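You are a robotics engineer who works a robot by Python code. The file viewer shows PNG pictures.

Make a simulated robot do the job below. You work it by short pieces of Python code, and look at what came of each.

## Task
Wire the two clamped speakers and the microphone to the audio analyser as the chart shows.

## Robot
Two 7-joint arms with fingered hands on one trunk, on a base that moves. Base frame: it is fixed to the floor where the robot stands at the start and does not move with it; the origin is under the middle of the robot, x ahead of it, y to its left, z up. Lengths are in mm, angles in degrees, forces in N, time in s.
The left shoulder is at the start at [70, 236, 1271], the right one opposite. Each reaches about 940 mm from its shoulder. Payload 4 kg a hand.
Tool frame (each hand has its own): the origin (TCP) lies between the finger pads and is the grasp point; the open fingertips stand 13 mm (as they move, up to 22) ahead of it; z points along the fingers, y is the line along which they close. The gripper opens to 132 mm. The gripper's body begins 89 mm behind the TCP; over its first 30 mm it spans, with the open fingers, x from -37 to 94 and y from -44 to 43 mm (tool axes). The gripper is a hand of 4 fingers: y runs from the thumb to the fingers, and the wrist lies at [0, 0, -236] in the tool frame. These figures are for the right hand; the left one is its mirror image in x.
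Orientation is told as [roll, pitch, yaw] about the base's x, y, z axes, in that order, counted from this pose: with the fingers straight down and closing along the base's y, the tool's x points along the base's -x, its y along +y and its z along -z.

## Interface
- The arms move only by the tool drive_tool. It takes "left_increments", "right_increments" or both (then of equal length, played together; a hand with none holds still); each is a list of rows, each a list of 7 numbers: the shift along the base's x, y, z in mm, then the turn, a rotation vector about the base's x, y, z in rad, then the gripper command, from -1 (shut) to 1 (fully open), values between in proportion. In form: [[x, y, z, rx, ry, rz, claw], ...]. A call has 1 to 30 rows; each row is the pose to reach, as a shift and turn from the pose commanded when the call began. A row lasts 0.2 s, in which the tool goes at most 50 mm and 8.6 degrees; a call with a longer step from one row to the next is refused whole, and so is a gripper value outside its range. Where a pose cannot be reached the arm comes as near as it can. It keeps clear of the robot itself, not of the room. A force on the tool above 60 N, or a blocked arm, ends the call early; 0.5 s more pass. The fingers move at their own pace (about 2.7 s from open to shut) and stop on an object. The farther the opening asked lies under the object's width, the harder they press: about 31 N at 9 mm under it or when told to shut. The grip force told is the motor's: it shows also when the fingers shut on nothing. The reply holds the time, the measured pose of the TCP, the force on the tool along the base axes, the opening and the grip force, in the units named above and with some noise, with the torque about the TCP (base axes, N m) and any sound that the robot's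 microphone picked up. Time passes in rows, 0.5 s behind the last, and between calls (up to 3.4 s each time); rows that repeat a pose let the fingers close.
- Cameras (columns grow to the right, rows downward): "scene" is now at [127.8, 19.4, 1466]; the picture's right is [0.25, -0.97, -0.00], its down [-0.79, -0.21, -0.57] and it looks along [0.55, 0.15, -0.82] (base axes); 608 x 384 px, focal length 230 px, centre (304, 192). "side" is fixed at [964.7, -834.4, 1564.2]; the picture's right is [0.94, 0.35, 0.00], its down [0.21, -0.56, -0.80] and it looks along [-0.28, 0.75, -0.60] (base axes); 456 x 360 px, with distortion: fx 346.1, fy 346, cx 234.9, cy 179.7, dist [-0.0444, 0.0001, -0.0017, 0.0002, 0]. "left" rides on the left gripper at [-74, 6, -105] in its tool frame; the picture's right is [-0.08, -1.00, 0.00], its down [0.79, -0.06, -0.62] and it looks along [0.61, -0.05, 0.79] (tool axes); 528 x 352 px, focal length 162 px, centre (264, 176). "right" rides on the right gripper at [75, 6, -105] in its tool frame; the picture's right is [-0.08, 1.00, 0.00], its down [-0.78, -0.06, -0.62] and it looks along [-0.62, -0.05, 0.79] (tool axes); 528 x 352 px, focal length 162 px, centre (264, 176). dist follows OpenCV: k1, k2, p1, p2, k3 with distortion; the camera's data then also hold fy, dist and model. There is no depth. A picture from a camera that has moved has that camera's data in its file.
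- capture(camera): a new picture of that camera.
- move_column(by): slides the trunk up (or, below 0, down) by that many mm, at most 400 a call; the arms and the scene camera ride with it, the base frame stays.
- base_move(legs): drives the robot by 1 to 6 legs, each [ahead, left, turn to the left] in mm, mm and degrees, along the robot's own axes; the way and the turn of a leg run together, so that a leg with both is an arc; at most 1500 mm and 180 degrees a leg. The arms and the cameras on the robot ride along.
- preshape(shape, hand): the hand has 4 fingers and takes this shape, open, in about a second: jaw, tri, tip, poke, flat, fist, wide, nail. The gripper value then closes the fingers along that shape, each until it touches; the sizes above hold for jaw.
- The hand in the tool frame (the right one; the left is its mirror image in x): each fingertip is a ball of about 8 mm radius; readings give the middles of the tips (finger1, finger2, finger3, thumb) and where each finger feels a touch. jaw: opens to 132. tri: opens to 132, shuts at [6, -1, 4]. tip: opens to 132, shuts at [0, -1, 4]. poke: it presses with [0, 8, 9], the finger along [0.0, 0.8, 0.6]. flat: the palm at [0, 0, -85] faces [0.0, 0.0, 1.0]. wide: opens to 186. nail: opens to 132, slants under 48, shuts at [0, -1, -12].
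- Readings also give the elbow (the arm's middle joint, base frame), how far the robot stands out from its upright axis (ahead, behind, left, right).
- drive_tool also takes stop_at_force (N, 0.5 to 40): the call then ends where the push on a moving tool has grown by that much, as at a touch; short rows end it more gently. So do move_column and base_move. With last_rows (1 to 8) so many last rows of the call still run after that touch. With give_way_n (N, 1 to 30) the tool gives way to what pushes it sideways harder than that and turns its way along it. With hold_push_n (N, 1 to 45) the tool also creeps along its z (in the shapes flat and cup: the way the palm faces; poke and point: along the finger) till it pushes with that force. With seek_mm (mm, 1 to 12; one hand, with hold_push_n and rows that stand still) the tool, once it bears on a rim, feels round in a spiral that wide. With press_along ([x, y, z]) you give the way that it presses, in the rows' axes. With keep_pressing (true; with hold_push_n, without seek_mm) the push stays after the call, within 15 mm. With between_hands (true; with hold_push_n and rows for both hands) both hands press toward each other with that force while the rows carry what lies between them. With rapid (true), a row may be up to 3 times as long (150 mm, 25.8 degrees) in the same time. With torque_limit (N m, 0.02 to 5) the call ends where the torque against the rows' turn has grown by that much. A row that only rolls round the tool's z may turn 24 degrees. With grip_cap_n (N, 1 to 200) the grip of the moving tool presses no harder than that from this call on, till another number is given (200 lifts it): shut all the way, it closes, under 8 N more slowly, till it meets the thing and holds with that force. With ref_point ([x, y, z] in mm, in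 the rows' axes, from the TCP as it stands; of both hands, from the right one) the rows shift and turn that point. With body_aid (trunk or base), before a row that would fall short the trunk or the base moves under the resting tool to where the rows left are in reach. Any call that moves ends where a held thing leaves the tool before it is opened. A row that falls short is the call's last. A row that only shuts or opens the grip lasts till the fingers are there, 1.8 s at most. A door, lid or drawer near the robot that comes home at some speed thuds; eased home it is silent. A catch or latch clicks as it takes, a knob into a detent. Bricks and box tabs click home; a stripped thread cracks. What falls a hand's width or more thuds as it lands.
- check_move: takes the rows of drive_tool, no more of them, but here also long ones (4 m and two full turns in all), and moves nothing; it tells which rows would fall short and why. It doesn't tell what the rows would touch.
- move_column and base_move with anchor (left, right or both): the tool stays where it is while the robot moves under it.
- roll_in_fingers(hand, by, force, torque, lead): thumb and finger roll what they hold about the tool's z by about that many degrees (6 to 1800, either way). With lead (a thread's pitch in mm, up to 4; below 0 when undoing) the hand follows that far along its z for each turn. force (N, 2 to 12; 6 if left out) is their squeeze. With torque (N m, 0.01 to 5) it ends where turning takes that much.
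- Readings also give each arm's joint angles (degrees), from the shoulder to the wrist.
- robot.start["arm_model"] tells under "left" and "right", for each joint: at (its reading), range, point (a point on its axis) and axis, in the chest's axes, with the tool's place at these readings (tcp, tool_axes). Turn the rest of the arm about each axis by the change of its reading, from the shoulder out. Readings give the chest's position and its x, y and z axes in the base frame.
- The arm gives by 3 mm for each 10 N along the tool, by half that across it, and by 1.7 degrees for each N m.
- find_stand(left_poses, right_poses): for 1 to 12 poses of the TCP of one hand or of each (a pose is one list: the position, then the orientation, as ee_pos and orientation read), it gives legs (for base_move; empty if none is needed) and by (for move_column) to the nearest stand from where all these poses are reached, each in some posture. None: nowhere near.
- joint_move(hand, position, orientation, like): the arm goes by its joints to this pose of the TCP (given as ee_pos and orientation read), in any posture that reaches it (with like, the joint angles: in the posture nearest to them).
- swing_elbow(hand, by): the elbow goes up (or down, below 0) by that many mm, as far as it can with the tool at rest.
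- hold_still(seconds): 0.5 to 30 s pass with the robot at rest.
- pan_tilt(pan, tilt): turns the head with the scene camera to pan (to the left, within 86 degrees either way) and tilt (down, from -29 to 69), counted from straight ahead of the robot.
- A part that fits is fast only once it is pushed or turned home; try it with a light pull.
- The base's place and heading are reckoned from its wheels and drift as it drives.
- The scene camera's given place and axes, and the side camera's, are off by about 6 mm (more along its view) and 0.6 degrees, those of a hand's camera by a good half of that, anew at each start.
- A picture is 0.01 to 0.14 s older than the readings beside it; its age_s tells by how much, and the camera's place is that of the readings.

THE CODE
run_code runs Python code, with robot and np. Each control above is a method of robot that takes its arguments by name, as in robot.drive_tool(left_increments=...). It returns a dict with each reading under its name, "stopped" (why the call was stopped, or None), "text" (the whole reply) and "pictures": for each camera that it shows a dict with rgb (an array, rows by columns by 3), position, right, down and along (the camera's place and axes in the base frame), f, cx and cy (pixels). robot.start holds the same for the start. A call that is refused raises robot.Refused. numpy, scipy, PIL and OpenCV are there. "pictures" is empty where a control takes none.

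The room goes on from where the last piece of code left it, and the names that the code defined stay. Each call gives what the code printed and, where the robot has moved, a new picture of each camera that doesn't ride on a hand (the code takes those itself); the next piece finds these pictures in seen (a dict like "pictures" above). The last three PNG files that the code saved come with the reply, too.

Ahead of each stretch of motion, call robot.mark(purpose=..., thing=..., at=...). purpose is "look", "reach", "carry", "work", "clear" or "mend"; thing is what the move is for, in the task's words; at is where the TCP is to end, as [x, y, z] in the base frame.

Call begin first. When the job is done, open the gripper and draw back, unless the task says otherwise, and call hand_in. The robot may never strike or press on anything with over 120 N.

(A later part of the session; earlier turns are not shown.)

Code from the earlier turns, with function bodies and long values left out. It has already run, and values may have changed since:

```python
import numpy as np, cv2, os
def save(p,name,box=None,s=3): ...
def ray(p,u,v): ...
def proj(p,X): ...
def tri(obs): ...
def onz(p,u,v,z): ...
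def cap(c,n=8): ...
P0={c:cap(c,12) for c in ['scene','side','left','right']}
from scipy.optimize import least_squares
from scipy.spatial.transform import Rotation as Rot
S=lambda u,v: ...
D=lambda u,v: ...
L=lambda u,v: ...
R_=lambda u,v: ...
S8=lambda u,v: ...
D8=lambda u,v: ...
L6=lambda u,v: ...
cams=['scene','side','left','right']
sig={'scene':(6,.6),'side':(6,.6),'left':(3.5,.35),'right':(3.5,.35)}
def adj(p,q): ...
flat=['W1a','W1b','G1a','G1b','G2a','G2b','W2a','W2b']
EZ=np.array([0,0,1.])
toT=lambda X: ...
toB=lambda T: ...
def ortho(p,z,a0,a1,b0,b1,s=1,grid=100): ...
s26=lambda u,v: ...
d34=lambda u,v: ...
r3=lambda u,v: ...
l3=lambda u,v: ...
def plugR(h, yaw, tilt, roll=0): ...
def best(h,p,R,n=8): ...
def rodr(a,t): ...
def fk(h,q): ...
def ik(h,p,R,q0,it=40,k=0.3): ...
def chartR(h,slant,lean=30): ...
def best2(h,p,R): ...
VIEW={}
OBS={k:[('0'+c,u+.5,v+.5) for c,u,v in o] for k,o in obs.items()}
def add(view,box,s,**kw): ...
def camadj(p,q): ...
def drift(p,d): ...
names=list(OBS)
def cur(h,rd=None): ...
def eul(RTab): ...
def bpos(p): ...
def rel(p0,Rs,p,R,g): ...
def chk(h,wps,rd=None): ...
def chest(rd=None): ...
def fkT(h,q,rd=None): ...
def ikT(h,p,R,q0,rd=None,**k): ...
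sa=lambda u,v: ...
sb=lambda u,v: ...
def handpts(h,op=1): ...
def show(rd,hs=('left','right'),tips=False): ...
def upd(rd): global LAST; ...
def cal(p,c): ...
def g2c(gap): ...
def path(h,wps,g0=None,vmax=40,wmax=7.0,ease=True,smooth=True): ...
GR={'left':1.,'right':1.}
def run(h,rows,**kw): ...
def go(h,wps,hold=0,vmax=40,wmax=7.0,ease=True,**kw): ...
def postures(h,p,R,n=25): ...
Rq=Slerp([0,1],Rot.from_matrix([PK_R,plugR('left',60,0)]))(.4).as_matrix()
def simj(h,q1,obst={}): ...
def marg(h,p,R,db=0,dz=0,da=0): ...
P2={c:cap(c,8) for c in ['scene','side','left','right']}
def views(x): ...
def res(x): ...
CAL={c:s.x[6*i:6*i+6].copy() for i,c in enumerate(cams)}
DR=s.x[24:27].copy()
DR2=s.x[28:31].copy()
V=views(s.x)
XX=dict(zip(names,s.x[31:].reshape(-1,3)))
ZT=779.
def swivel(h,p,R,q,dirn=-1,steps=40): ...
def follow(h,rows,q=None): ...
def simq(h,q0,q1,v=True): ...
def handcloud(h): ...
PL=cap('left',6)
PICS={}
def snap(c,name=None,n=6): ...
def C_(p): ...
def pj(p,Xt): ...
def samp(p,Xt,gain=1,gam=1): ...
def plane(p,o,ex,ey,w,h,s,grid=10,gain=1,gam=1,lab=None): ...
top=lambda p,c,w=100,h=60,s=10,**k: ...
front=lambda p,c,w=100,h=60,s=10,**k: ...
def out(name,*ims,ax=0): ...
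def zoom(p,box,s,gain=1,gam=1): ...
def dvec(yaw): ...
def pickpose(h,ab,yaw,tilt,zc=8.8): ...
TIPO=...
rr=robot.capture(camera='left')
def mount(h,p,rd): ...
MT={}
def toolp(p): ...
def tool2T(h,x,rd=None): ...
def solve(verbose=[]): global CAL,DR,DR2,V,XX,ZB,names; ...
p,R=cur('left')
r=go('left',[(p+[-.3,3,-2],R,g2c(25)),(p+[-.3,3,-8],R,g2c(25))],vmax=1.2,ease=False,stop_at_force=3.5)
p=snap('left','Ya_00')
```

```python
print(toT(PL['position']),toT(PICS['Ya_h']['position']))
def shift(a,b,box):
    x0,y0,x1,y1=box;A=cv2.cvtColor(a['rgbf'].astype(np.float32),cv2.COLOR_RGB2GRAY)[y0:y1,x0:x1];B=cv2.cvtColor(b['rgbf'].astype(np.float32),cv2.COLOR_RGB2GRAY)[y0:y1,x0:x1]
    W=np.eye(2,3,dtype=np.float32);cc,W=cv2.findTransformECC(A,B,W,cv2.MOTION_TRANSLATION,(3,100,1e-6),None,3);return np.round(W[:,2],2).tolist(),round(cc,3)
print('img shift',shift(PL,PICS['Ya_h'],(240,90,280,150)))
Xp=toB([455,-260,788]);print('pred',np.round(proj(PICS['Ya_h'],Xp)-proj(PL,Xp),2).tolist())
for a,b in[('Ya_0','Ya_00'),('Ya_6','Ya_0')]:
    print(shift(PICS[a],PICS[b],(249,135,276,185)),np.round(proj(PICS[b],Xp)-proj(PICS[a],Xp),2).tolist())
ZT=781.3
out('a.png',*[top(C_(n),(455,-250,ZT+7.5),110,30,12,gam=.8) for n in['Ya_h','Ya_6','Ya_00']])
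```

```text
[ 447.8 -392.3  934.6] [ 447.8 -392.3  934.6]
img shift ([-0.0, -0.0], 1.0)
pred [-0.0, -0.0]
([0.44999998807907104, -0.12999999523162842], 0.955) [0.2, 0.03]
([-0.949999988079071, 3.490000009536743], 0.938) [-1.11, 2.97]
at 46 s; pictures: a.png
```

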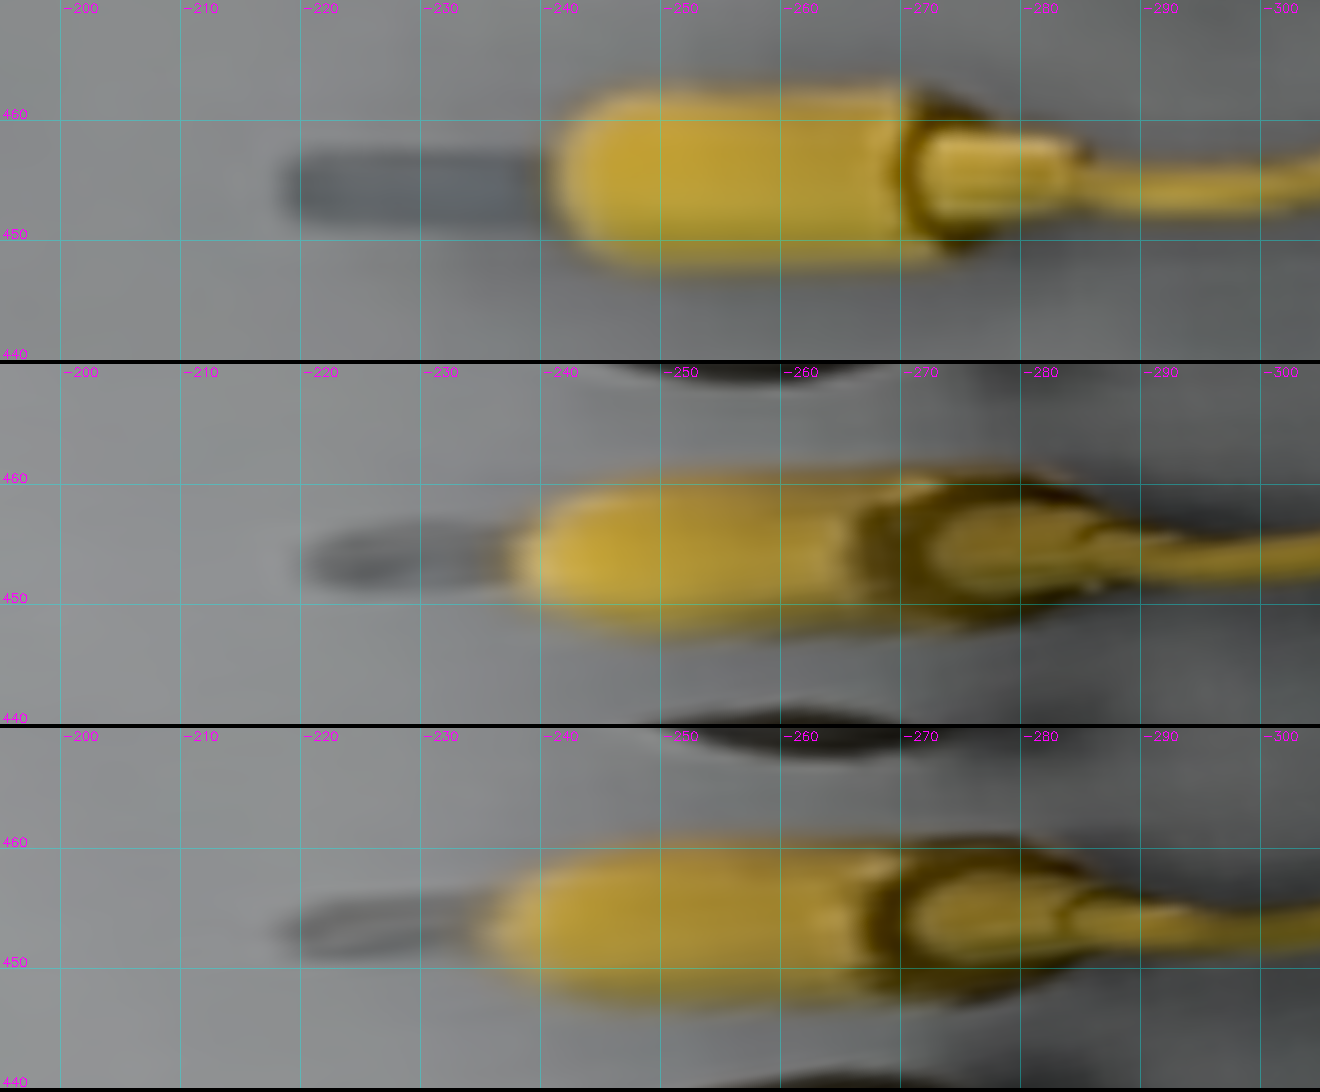

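```python
p,R=cur('left')
r=run('left',[(p,R,-1)]*3);show(r,['left'],True)
p=snap('left','Ya_c');out('a.png',zoom(p,(190,100,340,200),9,gam=.7));print(toolp(p)[0])
```

```text
left t 48.0 pos [ 456.8 -268.9  795.7] F [2.4 0.  2.3] M [-0.08, -0.24, 0.0] gap 10.0 ff 28.1 q [-2, 28, -54, 100, -5, -100, 61]
  tips [[-23.0, 88.8, -1.5], [-0.6, 11.2, 3.7], [23.0, 84.3, 1.1], [-0.6, -15.4, 4.2]]
  >> None | left_mean force: [-0.28, -0.29, 2.14] | left_touch: [[-26.2, 89.6, 3.8], [-0.7, 5.0, 6.1], -, [-2.1, -8.3, 6.0]] | right_mean force: [-0.13, 0.0, 0.11] | left joints allow a turn about the tool's z of: [280.0, -160.0]
[ 457.2 -270.3  795.6]
at 48 s; pictures: scene, side, a.png
```

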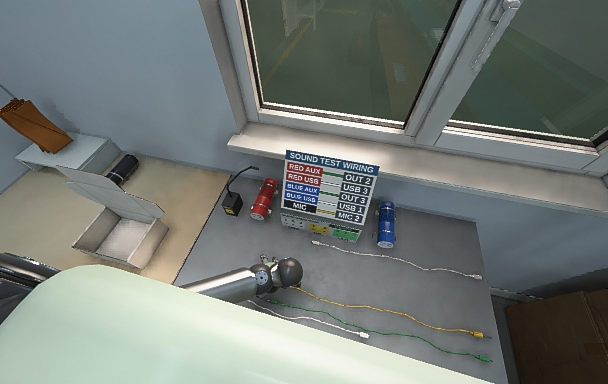

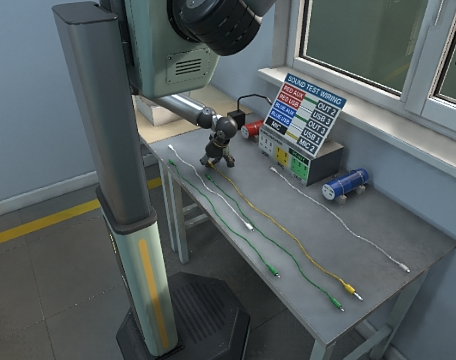

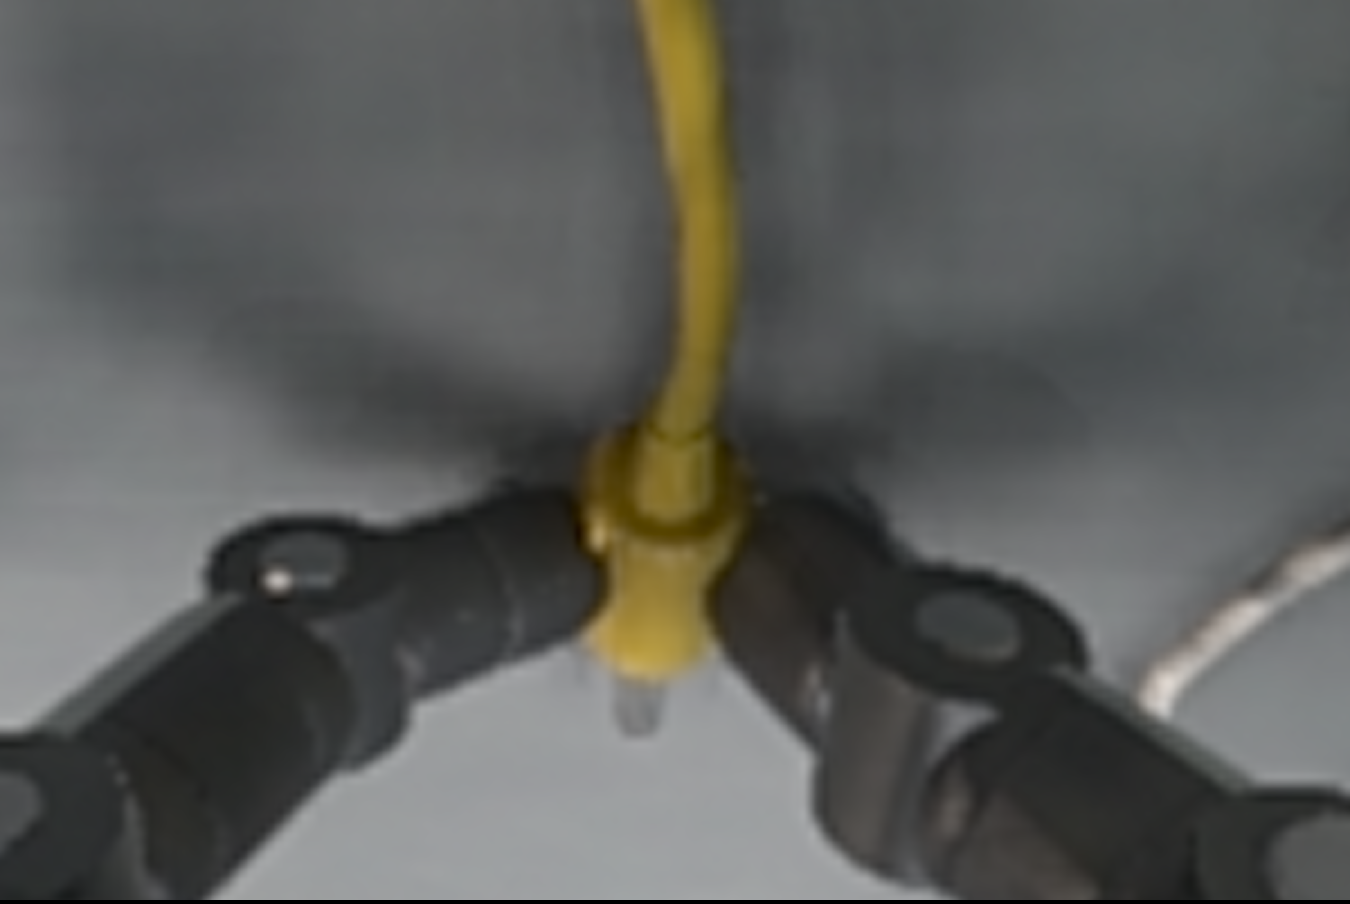

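```python
robot.mark(purpose='carry',thing='yellow cable plug to the microphone socket',at=bpos((640,-58,826)))
p,R=cur('left')
rows=path('left',[(p+[0,4,22],R,-1),(p+[25,50,50],plugR('left',68,29),-1)],vmax=15,wmax=6)
print(chk('left',[(p,R) for p,R,g in rows]+[((560,-70,850),plugR('left',0,29,-20))]).split('\n')[0])
r=run('left',rows);show(r,['left'],True)
p=snap('left','Ya_l');out('a.png',zoom(p,(190,100,340,200),9,gam=.7));print(toolp(p)[0])
```

```text
every row is in reach
left t 50.5 pos [ 481.6 -217.6  843.2] F [ 0.1  0.5 -0.3] M [-0.02, -0.01, 0.0] gap 9.2 ff 14.7 q [-2, 42, -54, 114, -13, -95, 50]
  tips [[-22.8, 77.1, 4.7], [0.2, 10.2, 4.6], [22.1, 77.1, 3.7], [0.5, -14.2, 3.1]]
  >> None | left_touch: [-, [-1.4, 5.2, 6.1], -, [-1.6, -8.2, 6.3]] | left joints allow a turn about the tool's z of: [260.0, -170.0]
[ 482.4 -219.2  844.9]
at 51 s; pictures: scene, side, a.png
```

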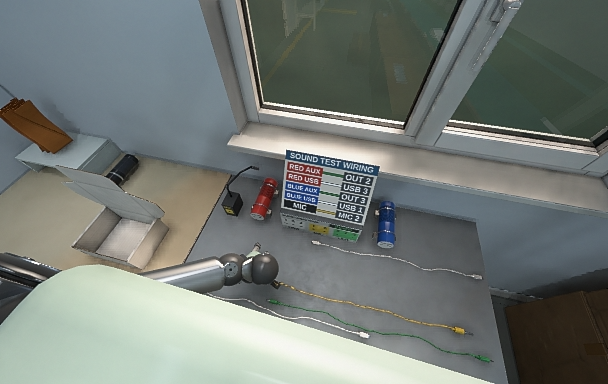

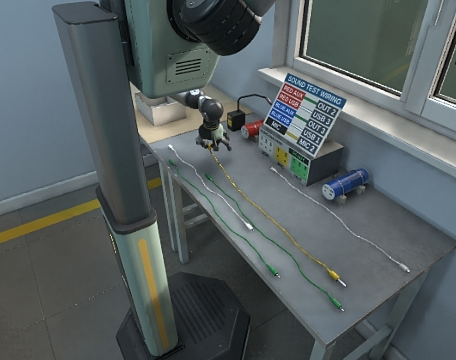

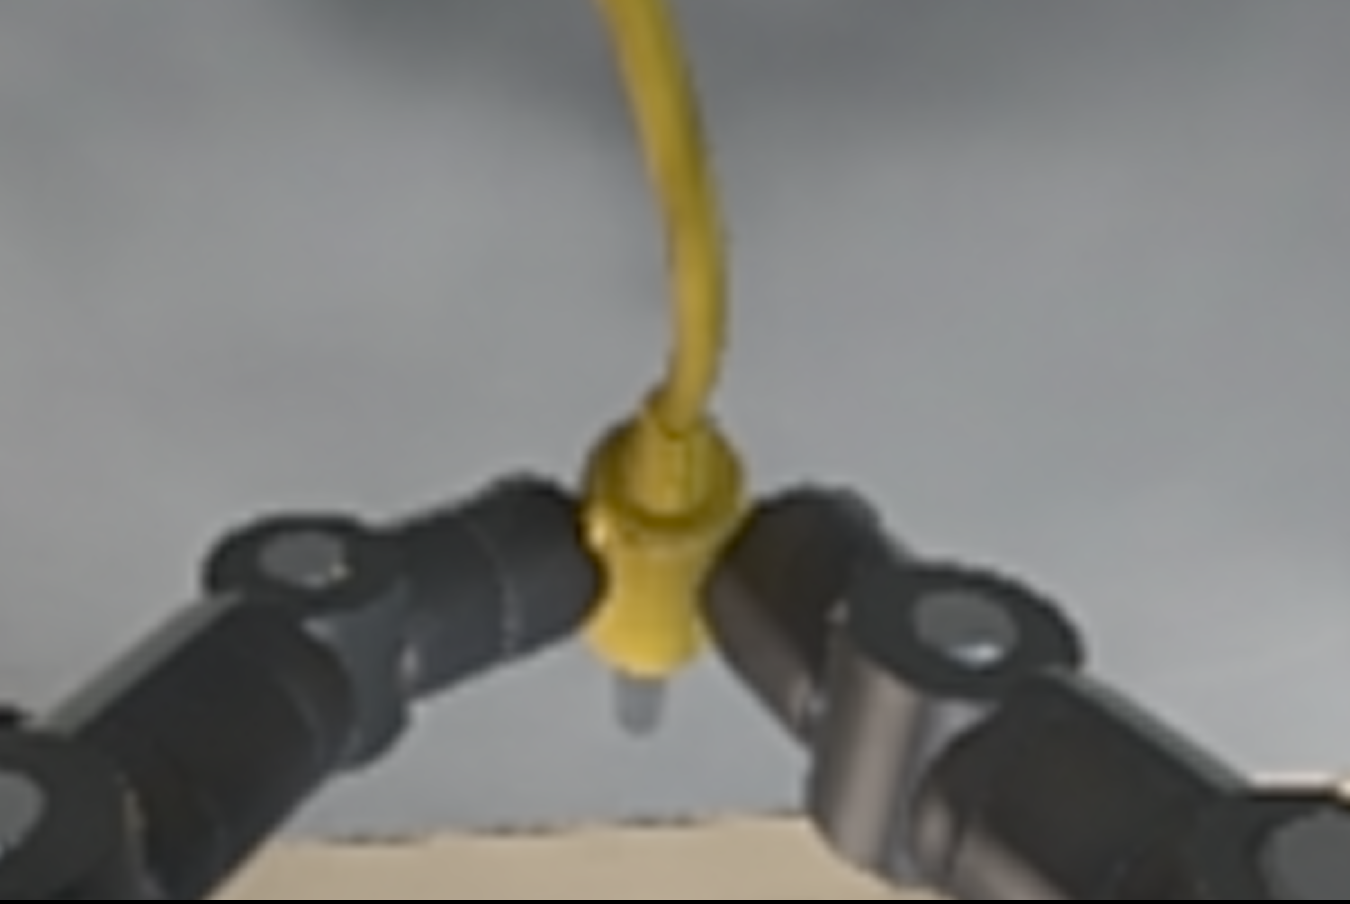

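```python
def camT(p):
    """calibrated camera in the tool frame"""
    pc=C_(p);pt,Rt=toolp(p)
    return dict(position=Rt.T@(toT(pc['position'])-pt),right=Rt.T@toT(pc['right']),down=Rt.T@toT(pc['down']),along=Rt.T@toT(pc['along']),f=pc['f'],cx=pc['cx'],cy=pc['cy'])
def inhand(p,rear,tip,L,drop,sd=.7,tilt=29):
    h=p['kind'];c=camT(p);B=plugR(h,0,tilt).T     # columns: plug fwd, left, up in tool
    tp=np.array(p['rd'][h+'_fingertips']);mid=(tp[1]+tp[3])/2
    def model(x):
        d=B@np.array([np.cos(x[3])*np.cos(x[4]),np.cos(x[3])*np.sin(x[4]),np.sin(x[3])])
        o=mid+B@np.array([0,x[1],-x[2]]);return o-x[0]*d,o+(L-x[0])*d,d
    def f(x):
        a,b,d=model(x);return np.r_[(proj(c,a)-rear)/.3,(proj(c,b)-tip)/.3,(x[2]-drop)/sd]
    s=least_squares(f,[8,0,drop,0,0]);a,b,d=model(s.x)
    print('from rear %.1f side %.1f drop %.1f pitch %.1f yaw %.1f'%(*s.x[:3],*np.degrees(s.x[3:])),'res',s.fun.round(1))
    return b,d
z9=lambda u,v:np.array([190+u/9,100+v/9])
inhand(PICS['Ya_c'],z9(668,488),z9(637,716),54,5)
tipT,dT=inhand(PICS['Ya_l'],z9(667,480),z9(637,714),54,5.5)
def alignR(R,dT,dW):
    a=R@dT;v=np.cross(a,dW);n=np.linalg.norm(v)
    return R if n<1e-9 else rodr(v/n,np.arctan2(n,a@dW))@R
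AX=dvec(-.15)
SOCK={'MIC':np.array([684,-57.5,824.5])}
Ri=alignR(plugR('left',0,29),dT,AX);Pi=SOCK['MIC']-AX*30-Ri@tipT;print(Pi)
rows=path('left',[((540,-110,850),plugR('left',25,29),-1),(Pi-[25,8,-4],Ri,-1),(Pi,Ri,-1)],vmax=25,wmax=7)
print(len(rows),chk('left',[(p,R) for p,R,g in rows]+[(Pi+AX*58,Ri)]).split('\n')[0])
r=run('left',rows);show(r,['left'],True)
p=snap('left','MIC_30');out('a.png',zoom(p,(190,120,340,220),9,gam=.7));print(toolp(p)[0]);save(p,'b.png',None,2.5)
```

```text
from rear 6.1 side -0.4 drop 5.0 pitch -0.3 yaw 0.5 res [-0.  0.  0.  0.  0.]
from rear 8.3 side -0.5 drop 5.5 pitch -0.0 yaw 0.6 res [-0.  0. -0.  0.  0.]
[606.1 -58.8 833.2]
13 every row is in reach
left t 53.6 pos [596.4 -60.3 835.6] F [-0.3 -0.1  0.1] M [-0.01, -0.01, 0.0] gap 0.0 ff 5.4 q [33, 74, -93, 101, 0, -27, 2]
  tips [[-23.2, 101.2, -10.9], [-0.5, 5.0, 4.6], [22.8, 101.5, -11.4], [0.1, -10.1, 3.9]]
  >> stopped in row 13 (left hand): the held thing left the tool; the commanded pose is now the measured one | left joints allow a turn about the tool's z of: [180.0, -170.0] | stopped in row 13 (left hand): the held thing left the tool; the commanded pose is now the measured one
[593.3 -60.8 835.9]
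at 54 s; pictures: scene, side, a.png, b.png
```

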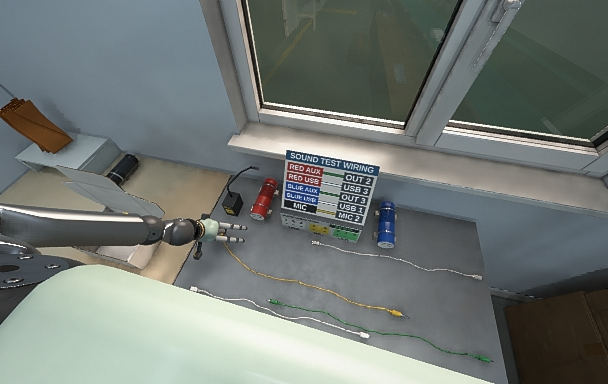

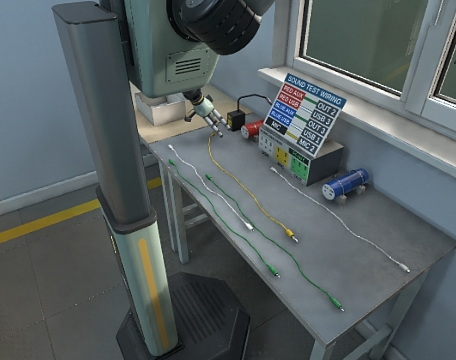

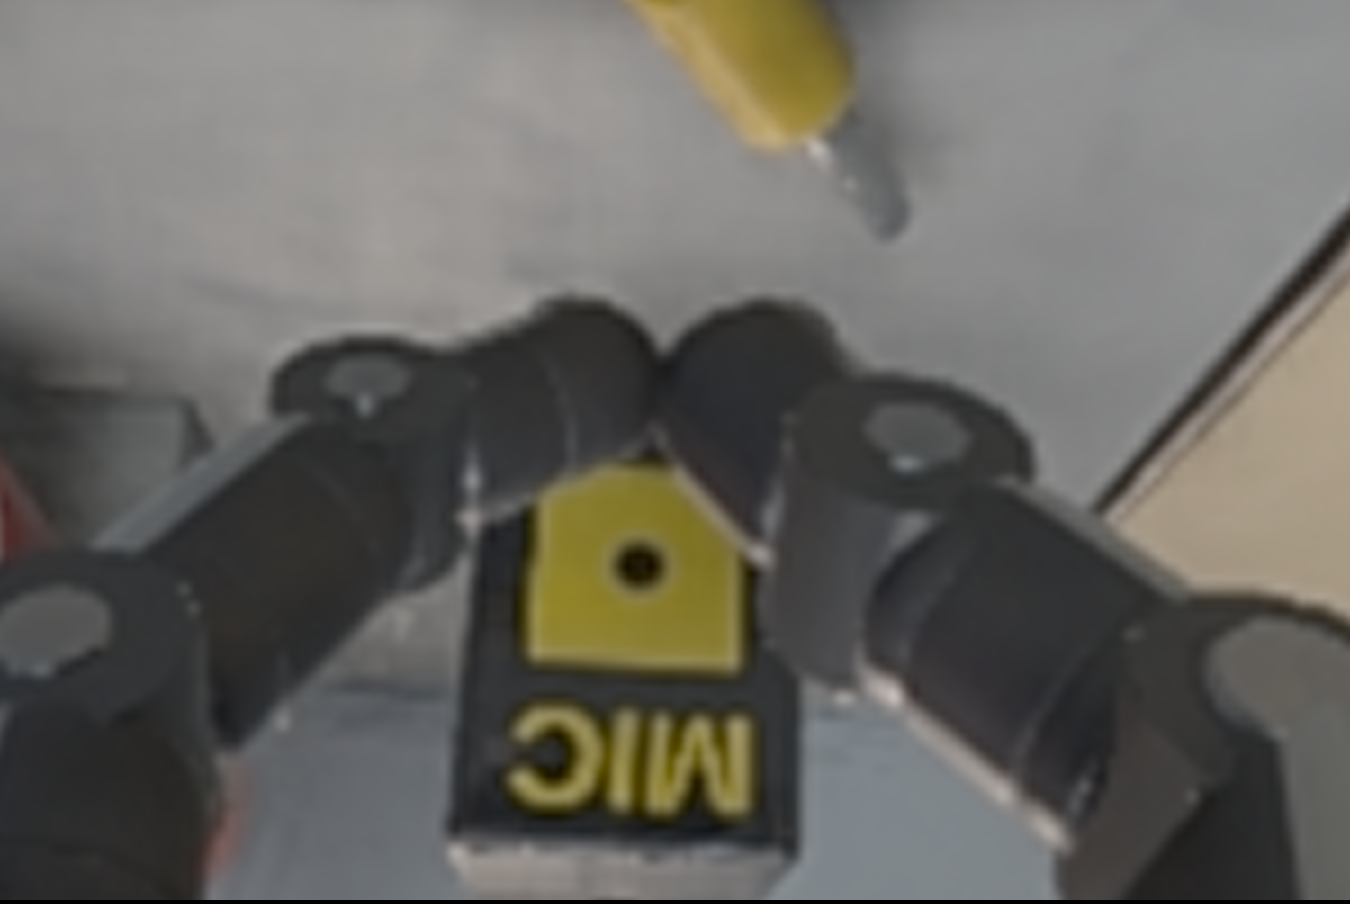

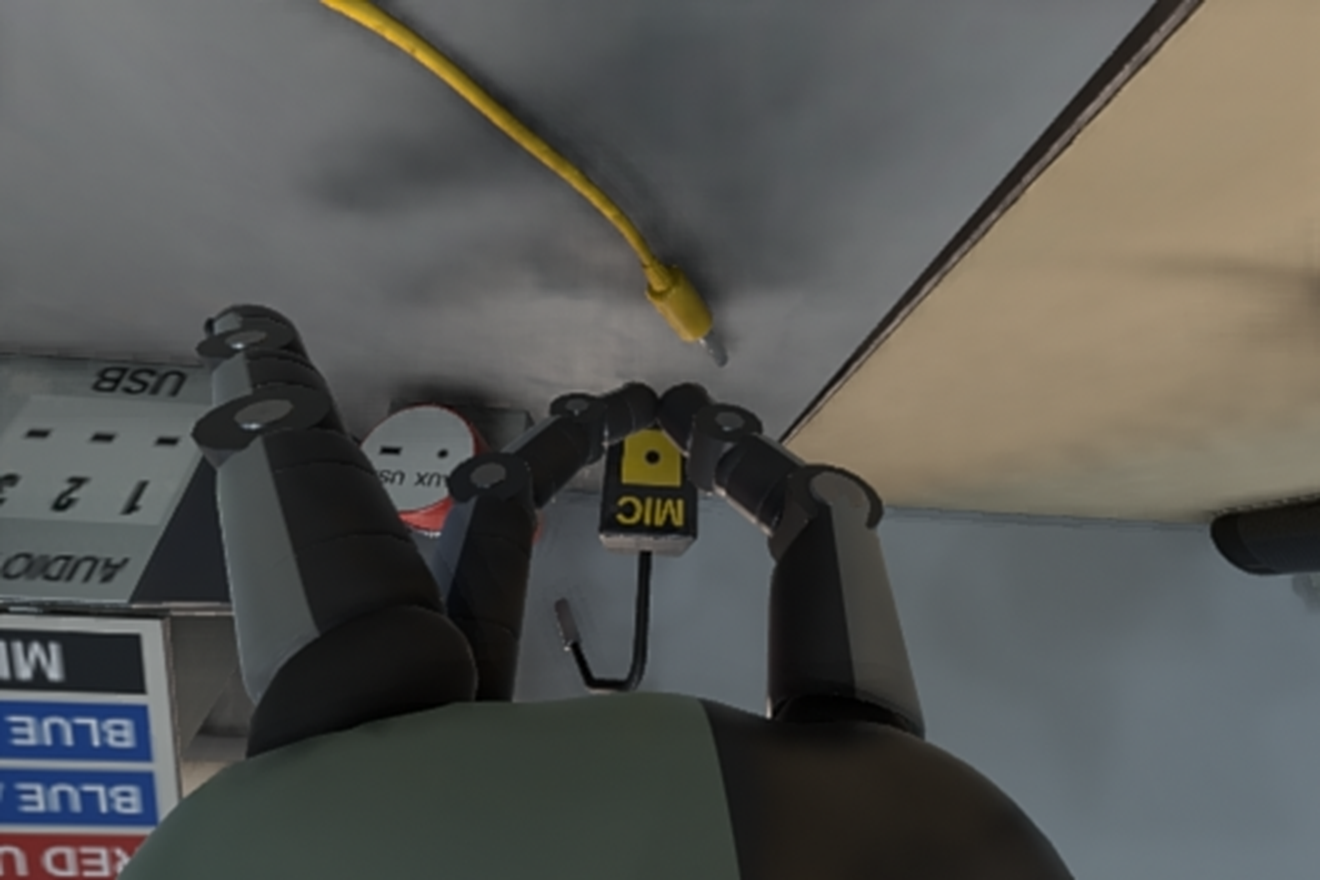

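```python
ZT=781.
pc=C_('MIC_30')
out('a.png',top(pc,(585,-45,ZT+7.3),80,80,9,gam=.7))
out('b.png',front(pc,(684,-58,826),60,80,8,gam=.7),front(pc,(683,-180,826),80,80,8,gam=.7),ax=1)
out('c.png',front(pc,(684,-330,835),120,120,8,gam=.7))
```

```text
at 54 s; pictures: a.png, b.png, c.png
```

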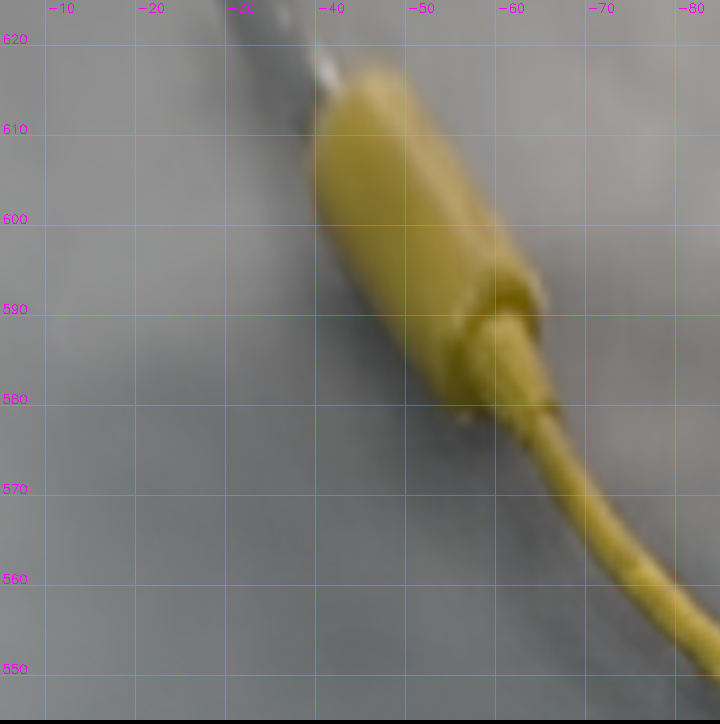

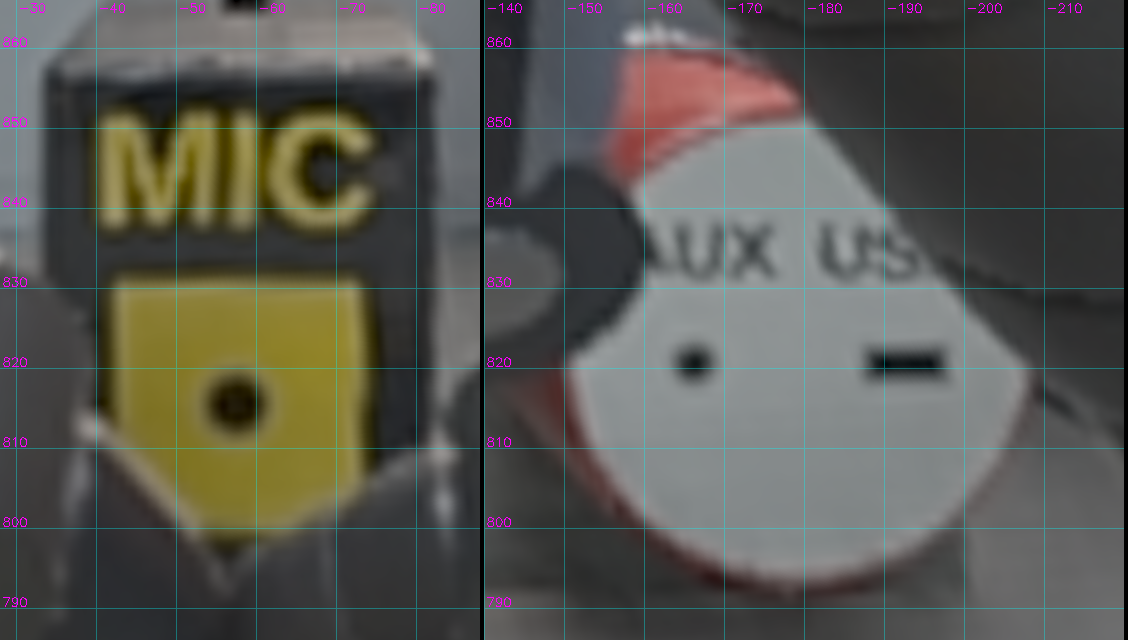

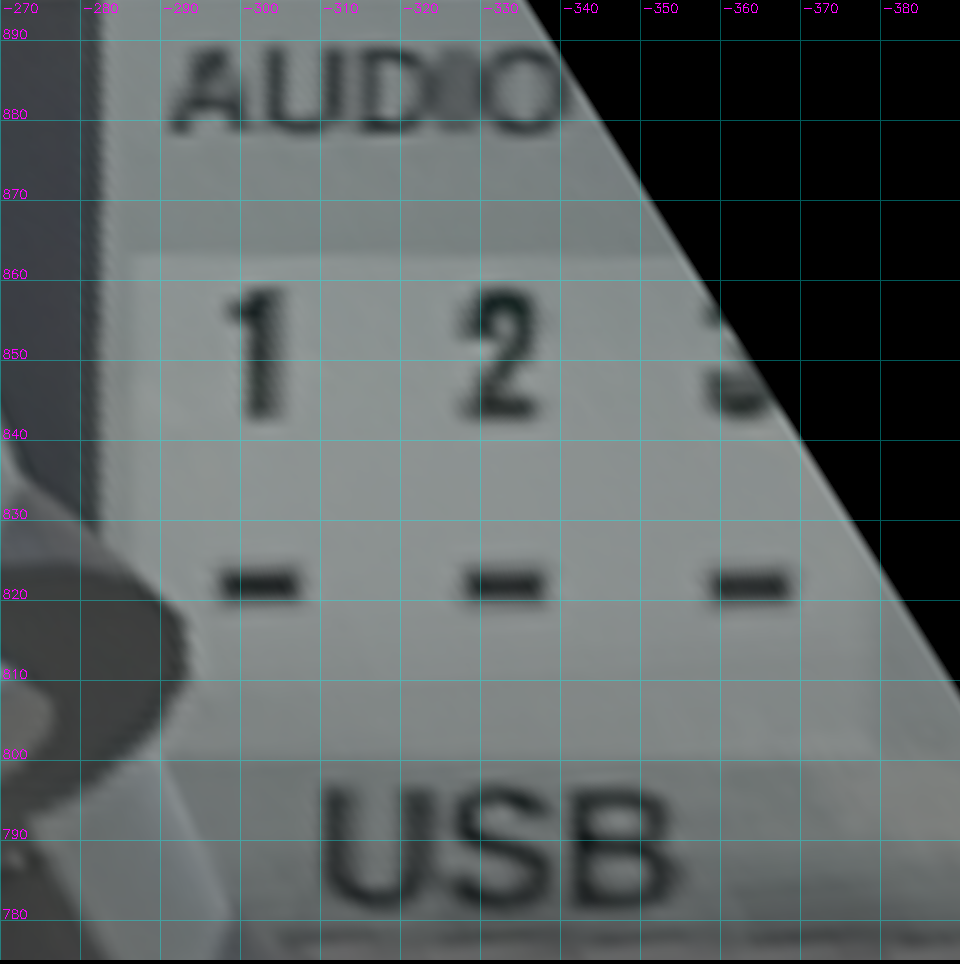

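```python
SOCK.update(MIC=np.array([684,-57.5,815.5]),RAUX=np.array([683,-166.2,820.6]),RUSB=np.array([683,-192.7,820.6]),USB1=np.array([684,-302.5,822.]),USB3=np.array([684,-363.7,822.]))
robot.mark(purpose='mend',thing='yellow cable plug',at=bpos((592,-56,792)))
r=upd(robot.preshape(shape='nail',hand='left'));GR['left']=1.;show(r,['left'],True)
Rk=plugR('left',32,15)
rows=path('left',[((588,-59,822),Rk,g2c(26))],wmax=4);rows+=[rows[-1]]*3
print(len(rows),chk('left',[(p,R) for p,R,g in rows]).split('\n')[0])
r=run('left',rows);show(r,['left'],True)
p=snap('left','Ya2_h');out('a.png',zoom(p,(170,100,360,230),8,gam=.6));print(toolp(p)[0])
save(snap('side'),'c.png',(185,80,255,150),14)
```

```text
left t 54.5 pos [596.7 -60.4 835.2] F [0.4 0.  0.2] M [0.01, 0.03, 0.01] gap 131.2 ff 0.1 q [33, 74, -93, 101, 0, -27, 2]
  tips [[-23.6, 101.8, -12.0], [0.0, 71.6, 6.3], [22.8, 101.5, -11.4], [-0.3, -68.0, 6.0]]
14 every row is in reach
left t 58.5 pos [589.  -60.3 822.8] F [ 0.6 -0.7  0.3] M [-0.01, -0.01, -0.02] gap 26.2 ff 0.0 q [36, 67, -83, 97, -36, -35, 47]
  tips [[-23.3, 103.0, -13.8], [-0.4, 21.5, -11.7], [22.4, 102.9, -11.8], [0.5, -22.8, -11.6]]
  >> None | left_mean force: [0.1, -0.12, -0.03] | right_mean force: [-0.26, -0.03, 0.01] | left joints allow a turn about the tool's z of: [240.0, -130.0]
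[587.4 -60.1 824.6]
at 58 s; pictures: scene, side, a.png, c.png
```

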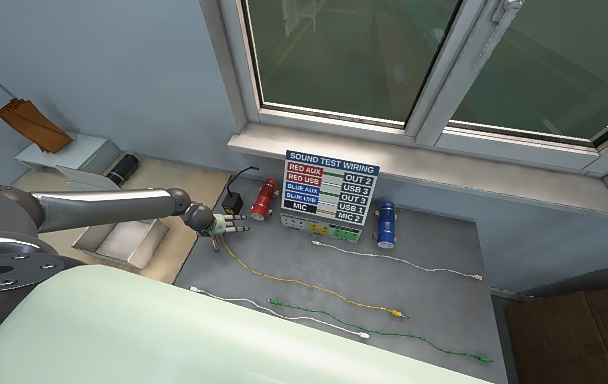

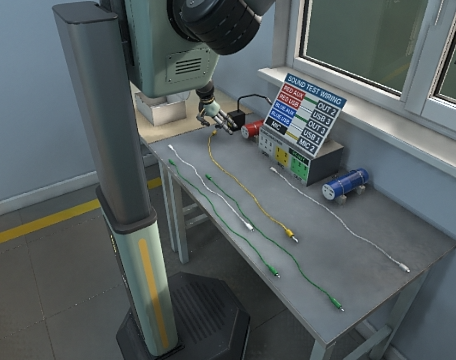

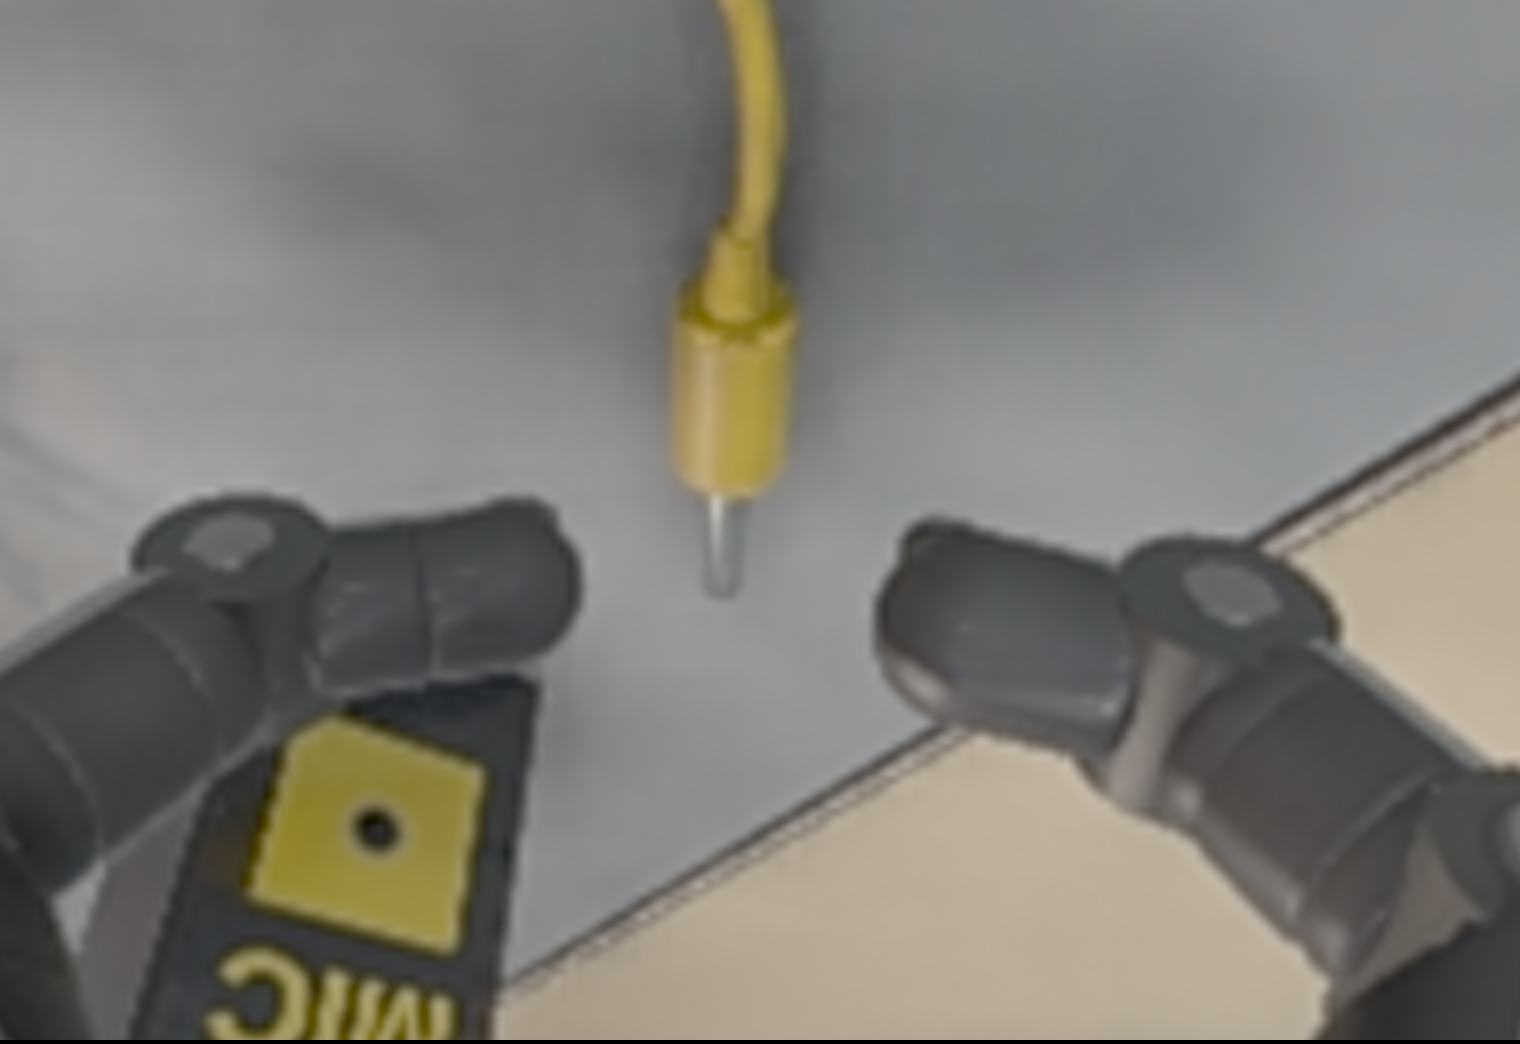

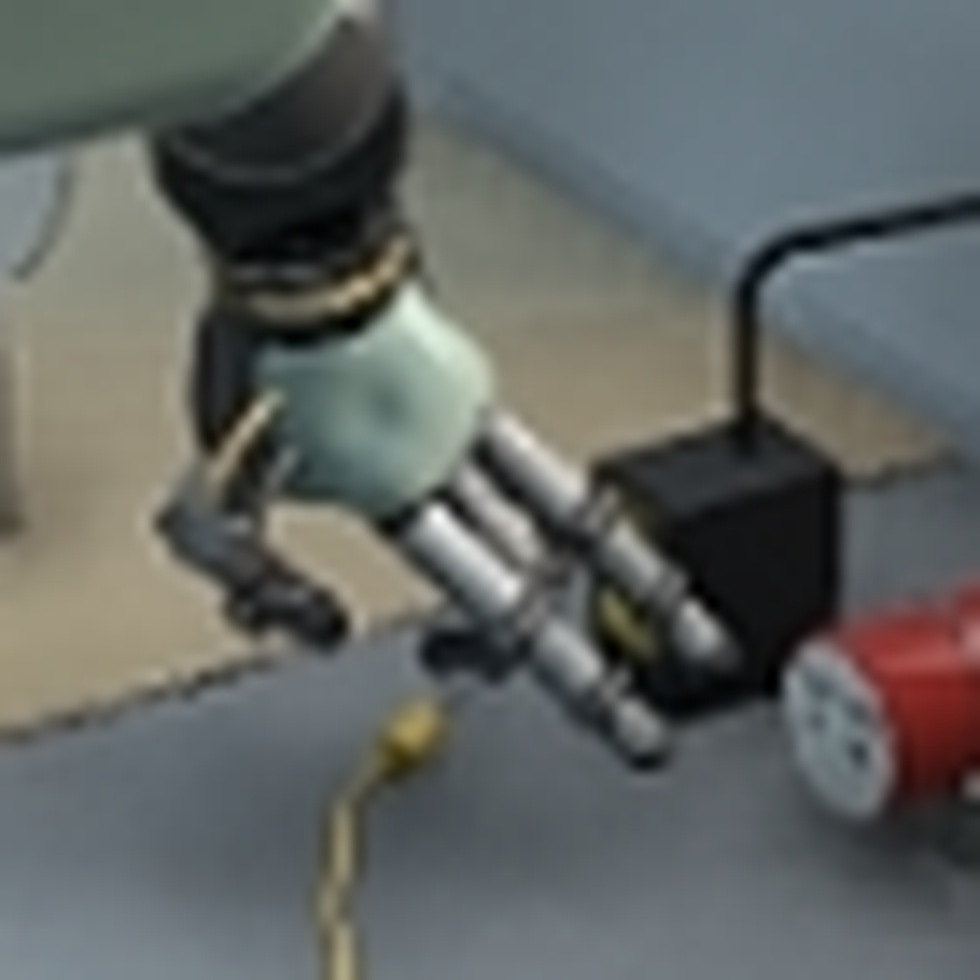

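```python
def onzT(p,uv,z): return toT(onz(C_(p),uv[0],uv[1],z))
z8=lambda u,v:np.array([170+u/8,100+v/8])
ZT=780.5
a_=onzT('Ya2_h',z8(738,305),ZT+7.3);b_=onzT('Ya2_h',z8(722,588),ZT+7.3);d=b_-a_
print(a_,b_,np.linalg.norm(d),np.degrees(np.arctan2(d[1],d[0])))
c=camT(PICS['Ya2_h']);print(c['position'],proj(c,[0,21.5,-11.7]),z8(497,588),proj(c,[0,-22.8,-11.6]),z8(977,622))
u=d/np.linalg.norm(d)
out('a.png',plane(C_('Ya2_h'),(a_+b_)/2,u,np.cross(EZ,u),90,40,14,gam=.7))
```

```text
[589.5 -58.8 787.8] [634.3 -29.1 787.8] 53.73832470223339 33.54123954749644
[ -72.3    4.5 -103.9] [231.2 174.2] [232.1 173.5] [292.3 178.1] [292.1 177.8]
at 58 s; pictures: a.png
```

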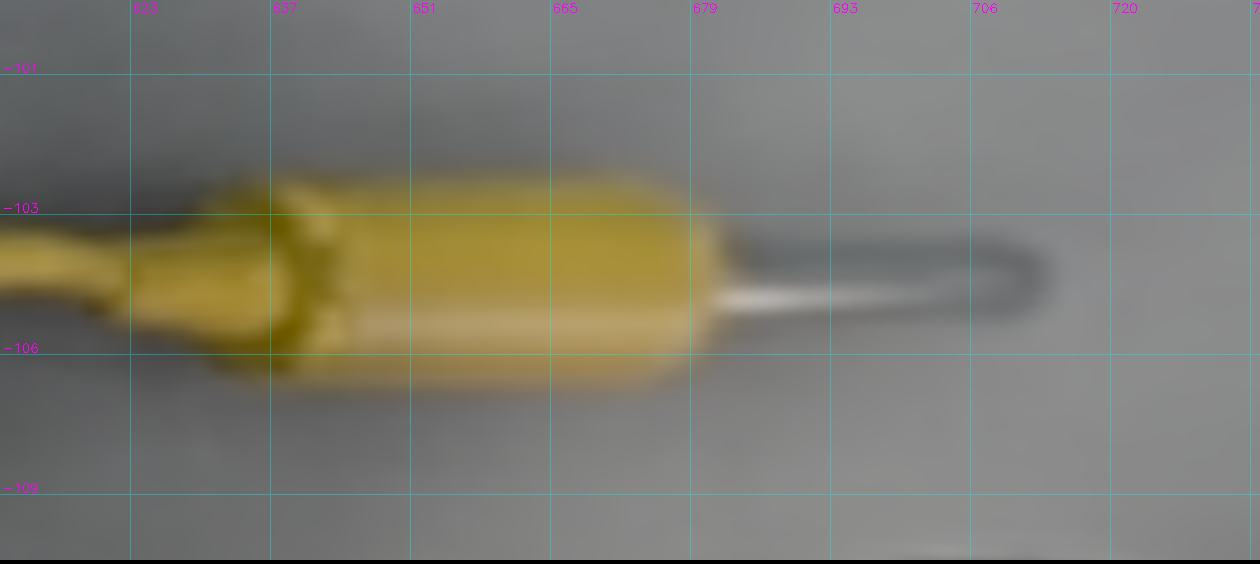

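```python
PINN=np.array([0,-.7,-11.7])
def off(name):
    p=PICS[name];return cur(p['kind'],p['rd'])[0]-toolp(p)[0]
Rk=plugR('left',25.5,10);Pk=a_+6.5*u;Pk[2]=ZT+10.5;Pk=Pk-Rk@PINN+off('Ya2_h')*.5;print(Pk,off('Ya2_h'))
r=go('left',[(Pk+[0,0,20],Rk,g2c(25)),(Pk+[0,0,5],Rk,g2c(24))],vmax=14,wmax=4);show(r,['left'])
r=go('left',[(Pk+[0,0,-5],Rk,g2c(24))],vmax=1.5,ease=False,stop_at_force=4);show(r,['left'],True)
p=snap('left','Ya2_0');out('a.png',zoom(p,(190,120,340,220),9,gam=.6));print(toolp(p)[0])
```

```text
[597.8 -55.1 778.6] [ 1.5 -0.2 -1.8]
left t 59.8 pos [598.2 -55.8 784.2] F [ 0.  -0.4  0.3] M [-0.02, -0.01, -0.01] gap 25.1 ff 0.0 q [36, 62, -83, 85, -37, -25, 38]
  >> None | left joints allow a turn about the tool's z of: [230.0, -300.0]
left t 61.8 pos [596.3 -56.3 777.5] F [ 0.3 -0.1  1. ] M [-0.05, -0.03, -0.01] gap 24.6 ff 0.1 q [36, 61, -83, 84, -36, -25, 37]
  tips [[-23.3, 103.0, -13.8], [0.5, 20.3, -10.8], [22.4, 102.9, -11.8], [0.1, -22.0, -12.5]]
  >> stopped in row 7 (left hand): the force on the tool changed by as much as was asked; the commanded pose now lies on the row's line, as far along as the tool got | left_touch: [[-24.6, 103.0, -6.1], -, -, -] | left joints allow a turn about the tool's z of: [230.0, -300.0] | stopped in row 7 (left hand): the force on the tool changed by as much as was asked; the commanded pose now lies on the row's line, as far along as the tool got
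[594.1 -55.7 778.2]
at 62 s; pictures: scene, side, a.png
```

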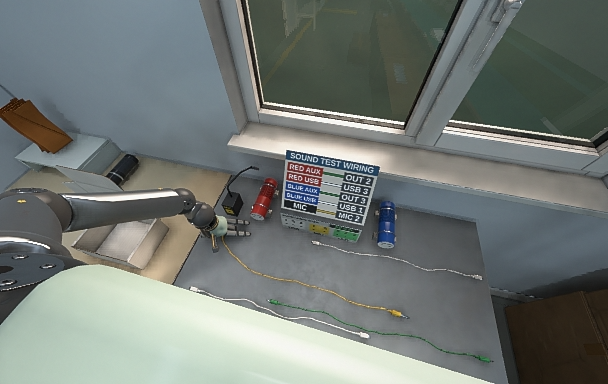

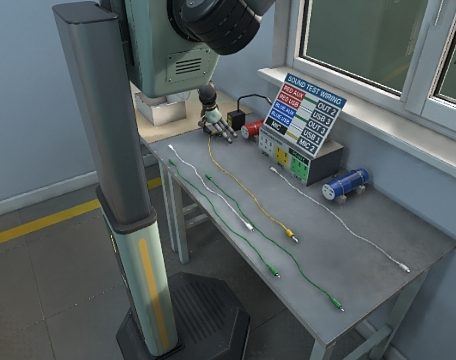

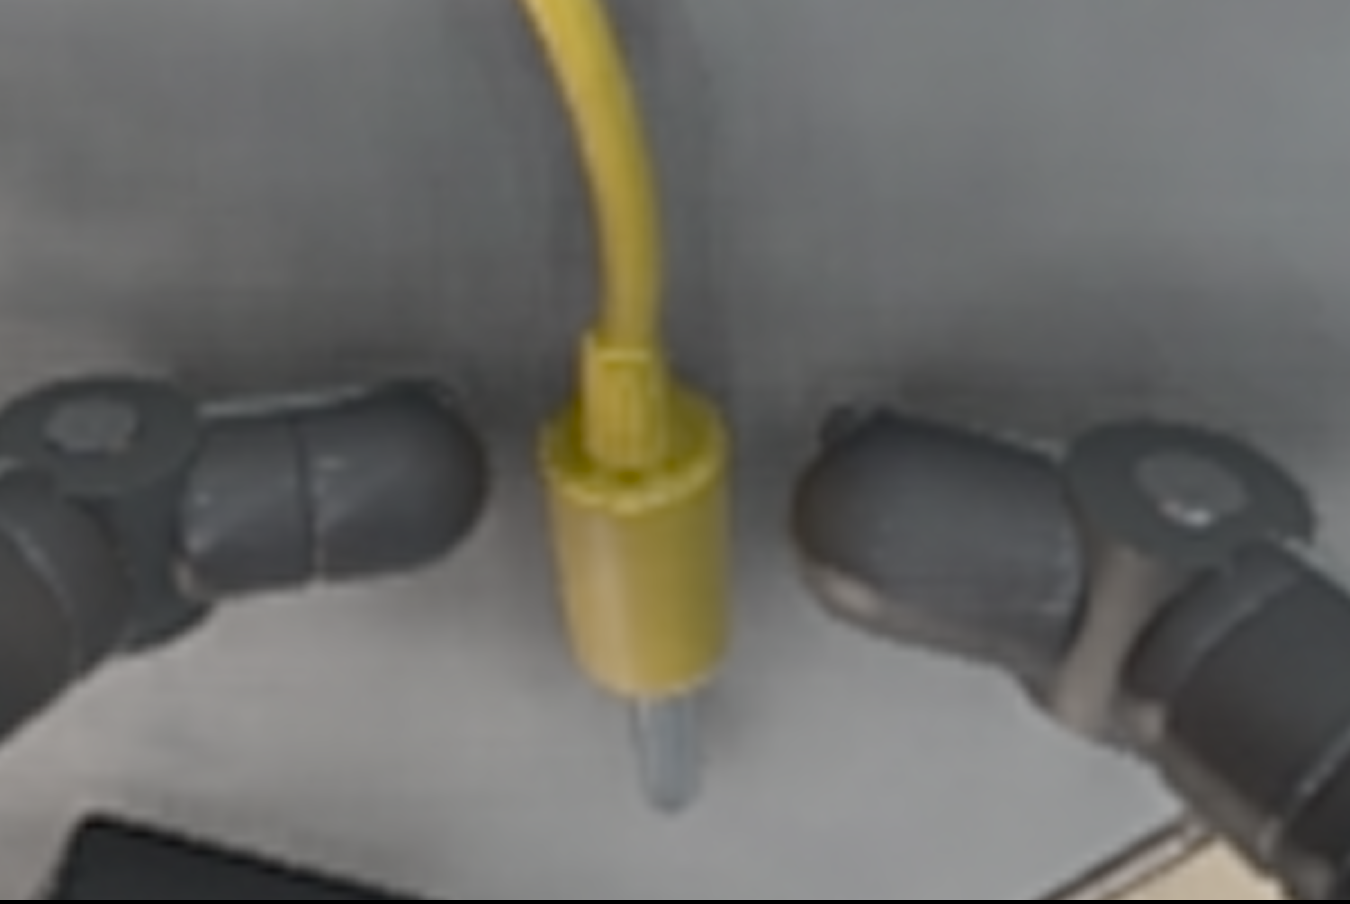

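```python
p,R=cur('left')
q=p+3*u
r=run('left',[(p+1.5*u,R,g2c(24)),(q,R,g2c(24)),(q,R,g2c(24)),(q,R,g2c(24)),(q,R,-1),(q,R,-1),(q,R,-1)],hold_push_n=4,press_along=[0,0,-1],grip_cap_n=6);show(r,['left'],True)
p=snap('left','Ya2_c');out('a.png',zoom(p,(190,120,340,220),9,gam=.6));print(toolp(p)[0])
```

```text
left t 63.7 pos [598.5 -53.  778.1] F [ 0.1 -0.1  2. ] M [-0.16, -0.01, -0.02] gap 12.1 ff 6.2 q [36, 61, -83, 83, -36, -24, 36]
  tips [[-23.3, 103.0, -13.8], [-0.1, 13.1, -11.1], [23.8, 101.7, -10.6], [0.1, -17.4, -13.0]]
  >> None | left_mean force: [-0.03, -0.92, 4.04] | left_touch: [[-23.6, 103.0, -5.6], [-1.2, 6.1, -10.7], -, [-1.9, -9.0, -7.1]] | right_mean force: [-0.09, -0.14, 0.02] | left joints allow a turn about the tool's z of: [230.0, -300.0]
[597.3 -55.3 778. ]
at 64 s; pictures: scene, side, a.png
```

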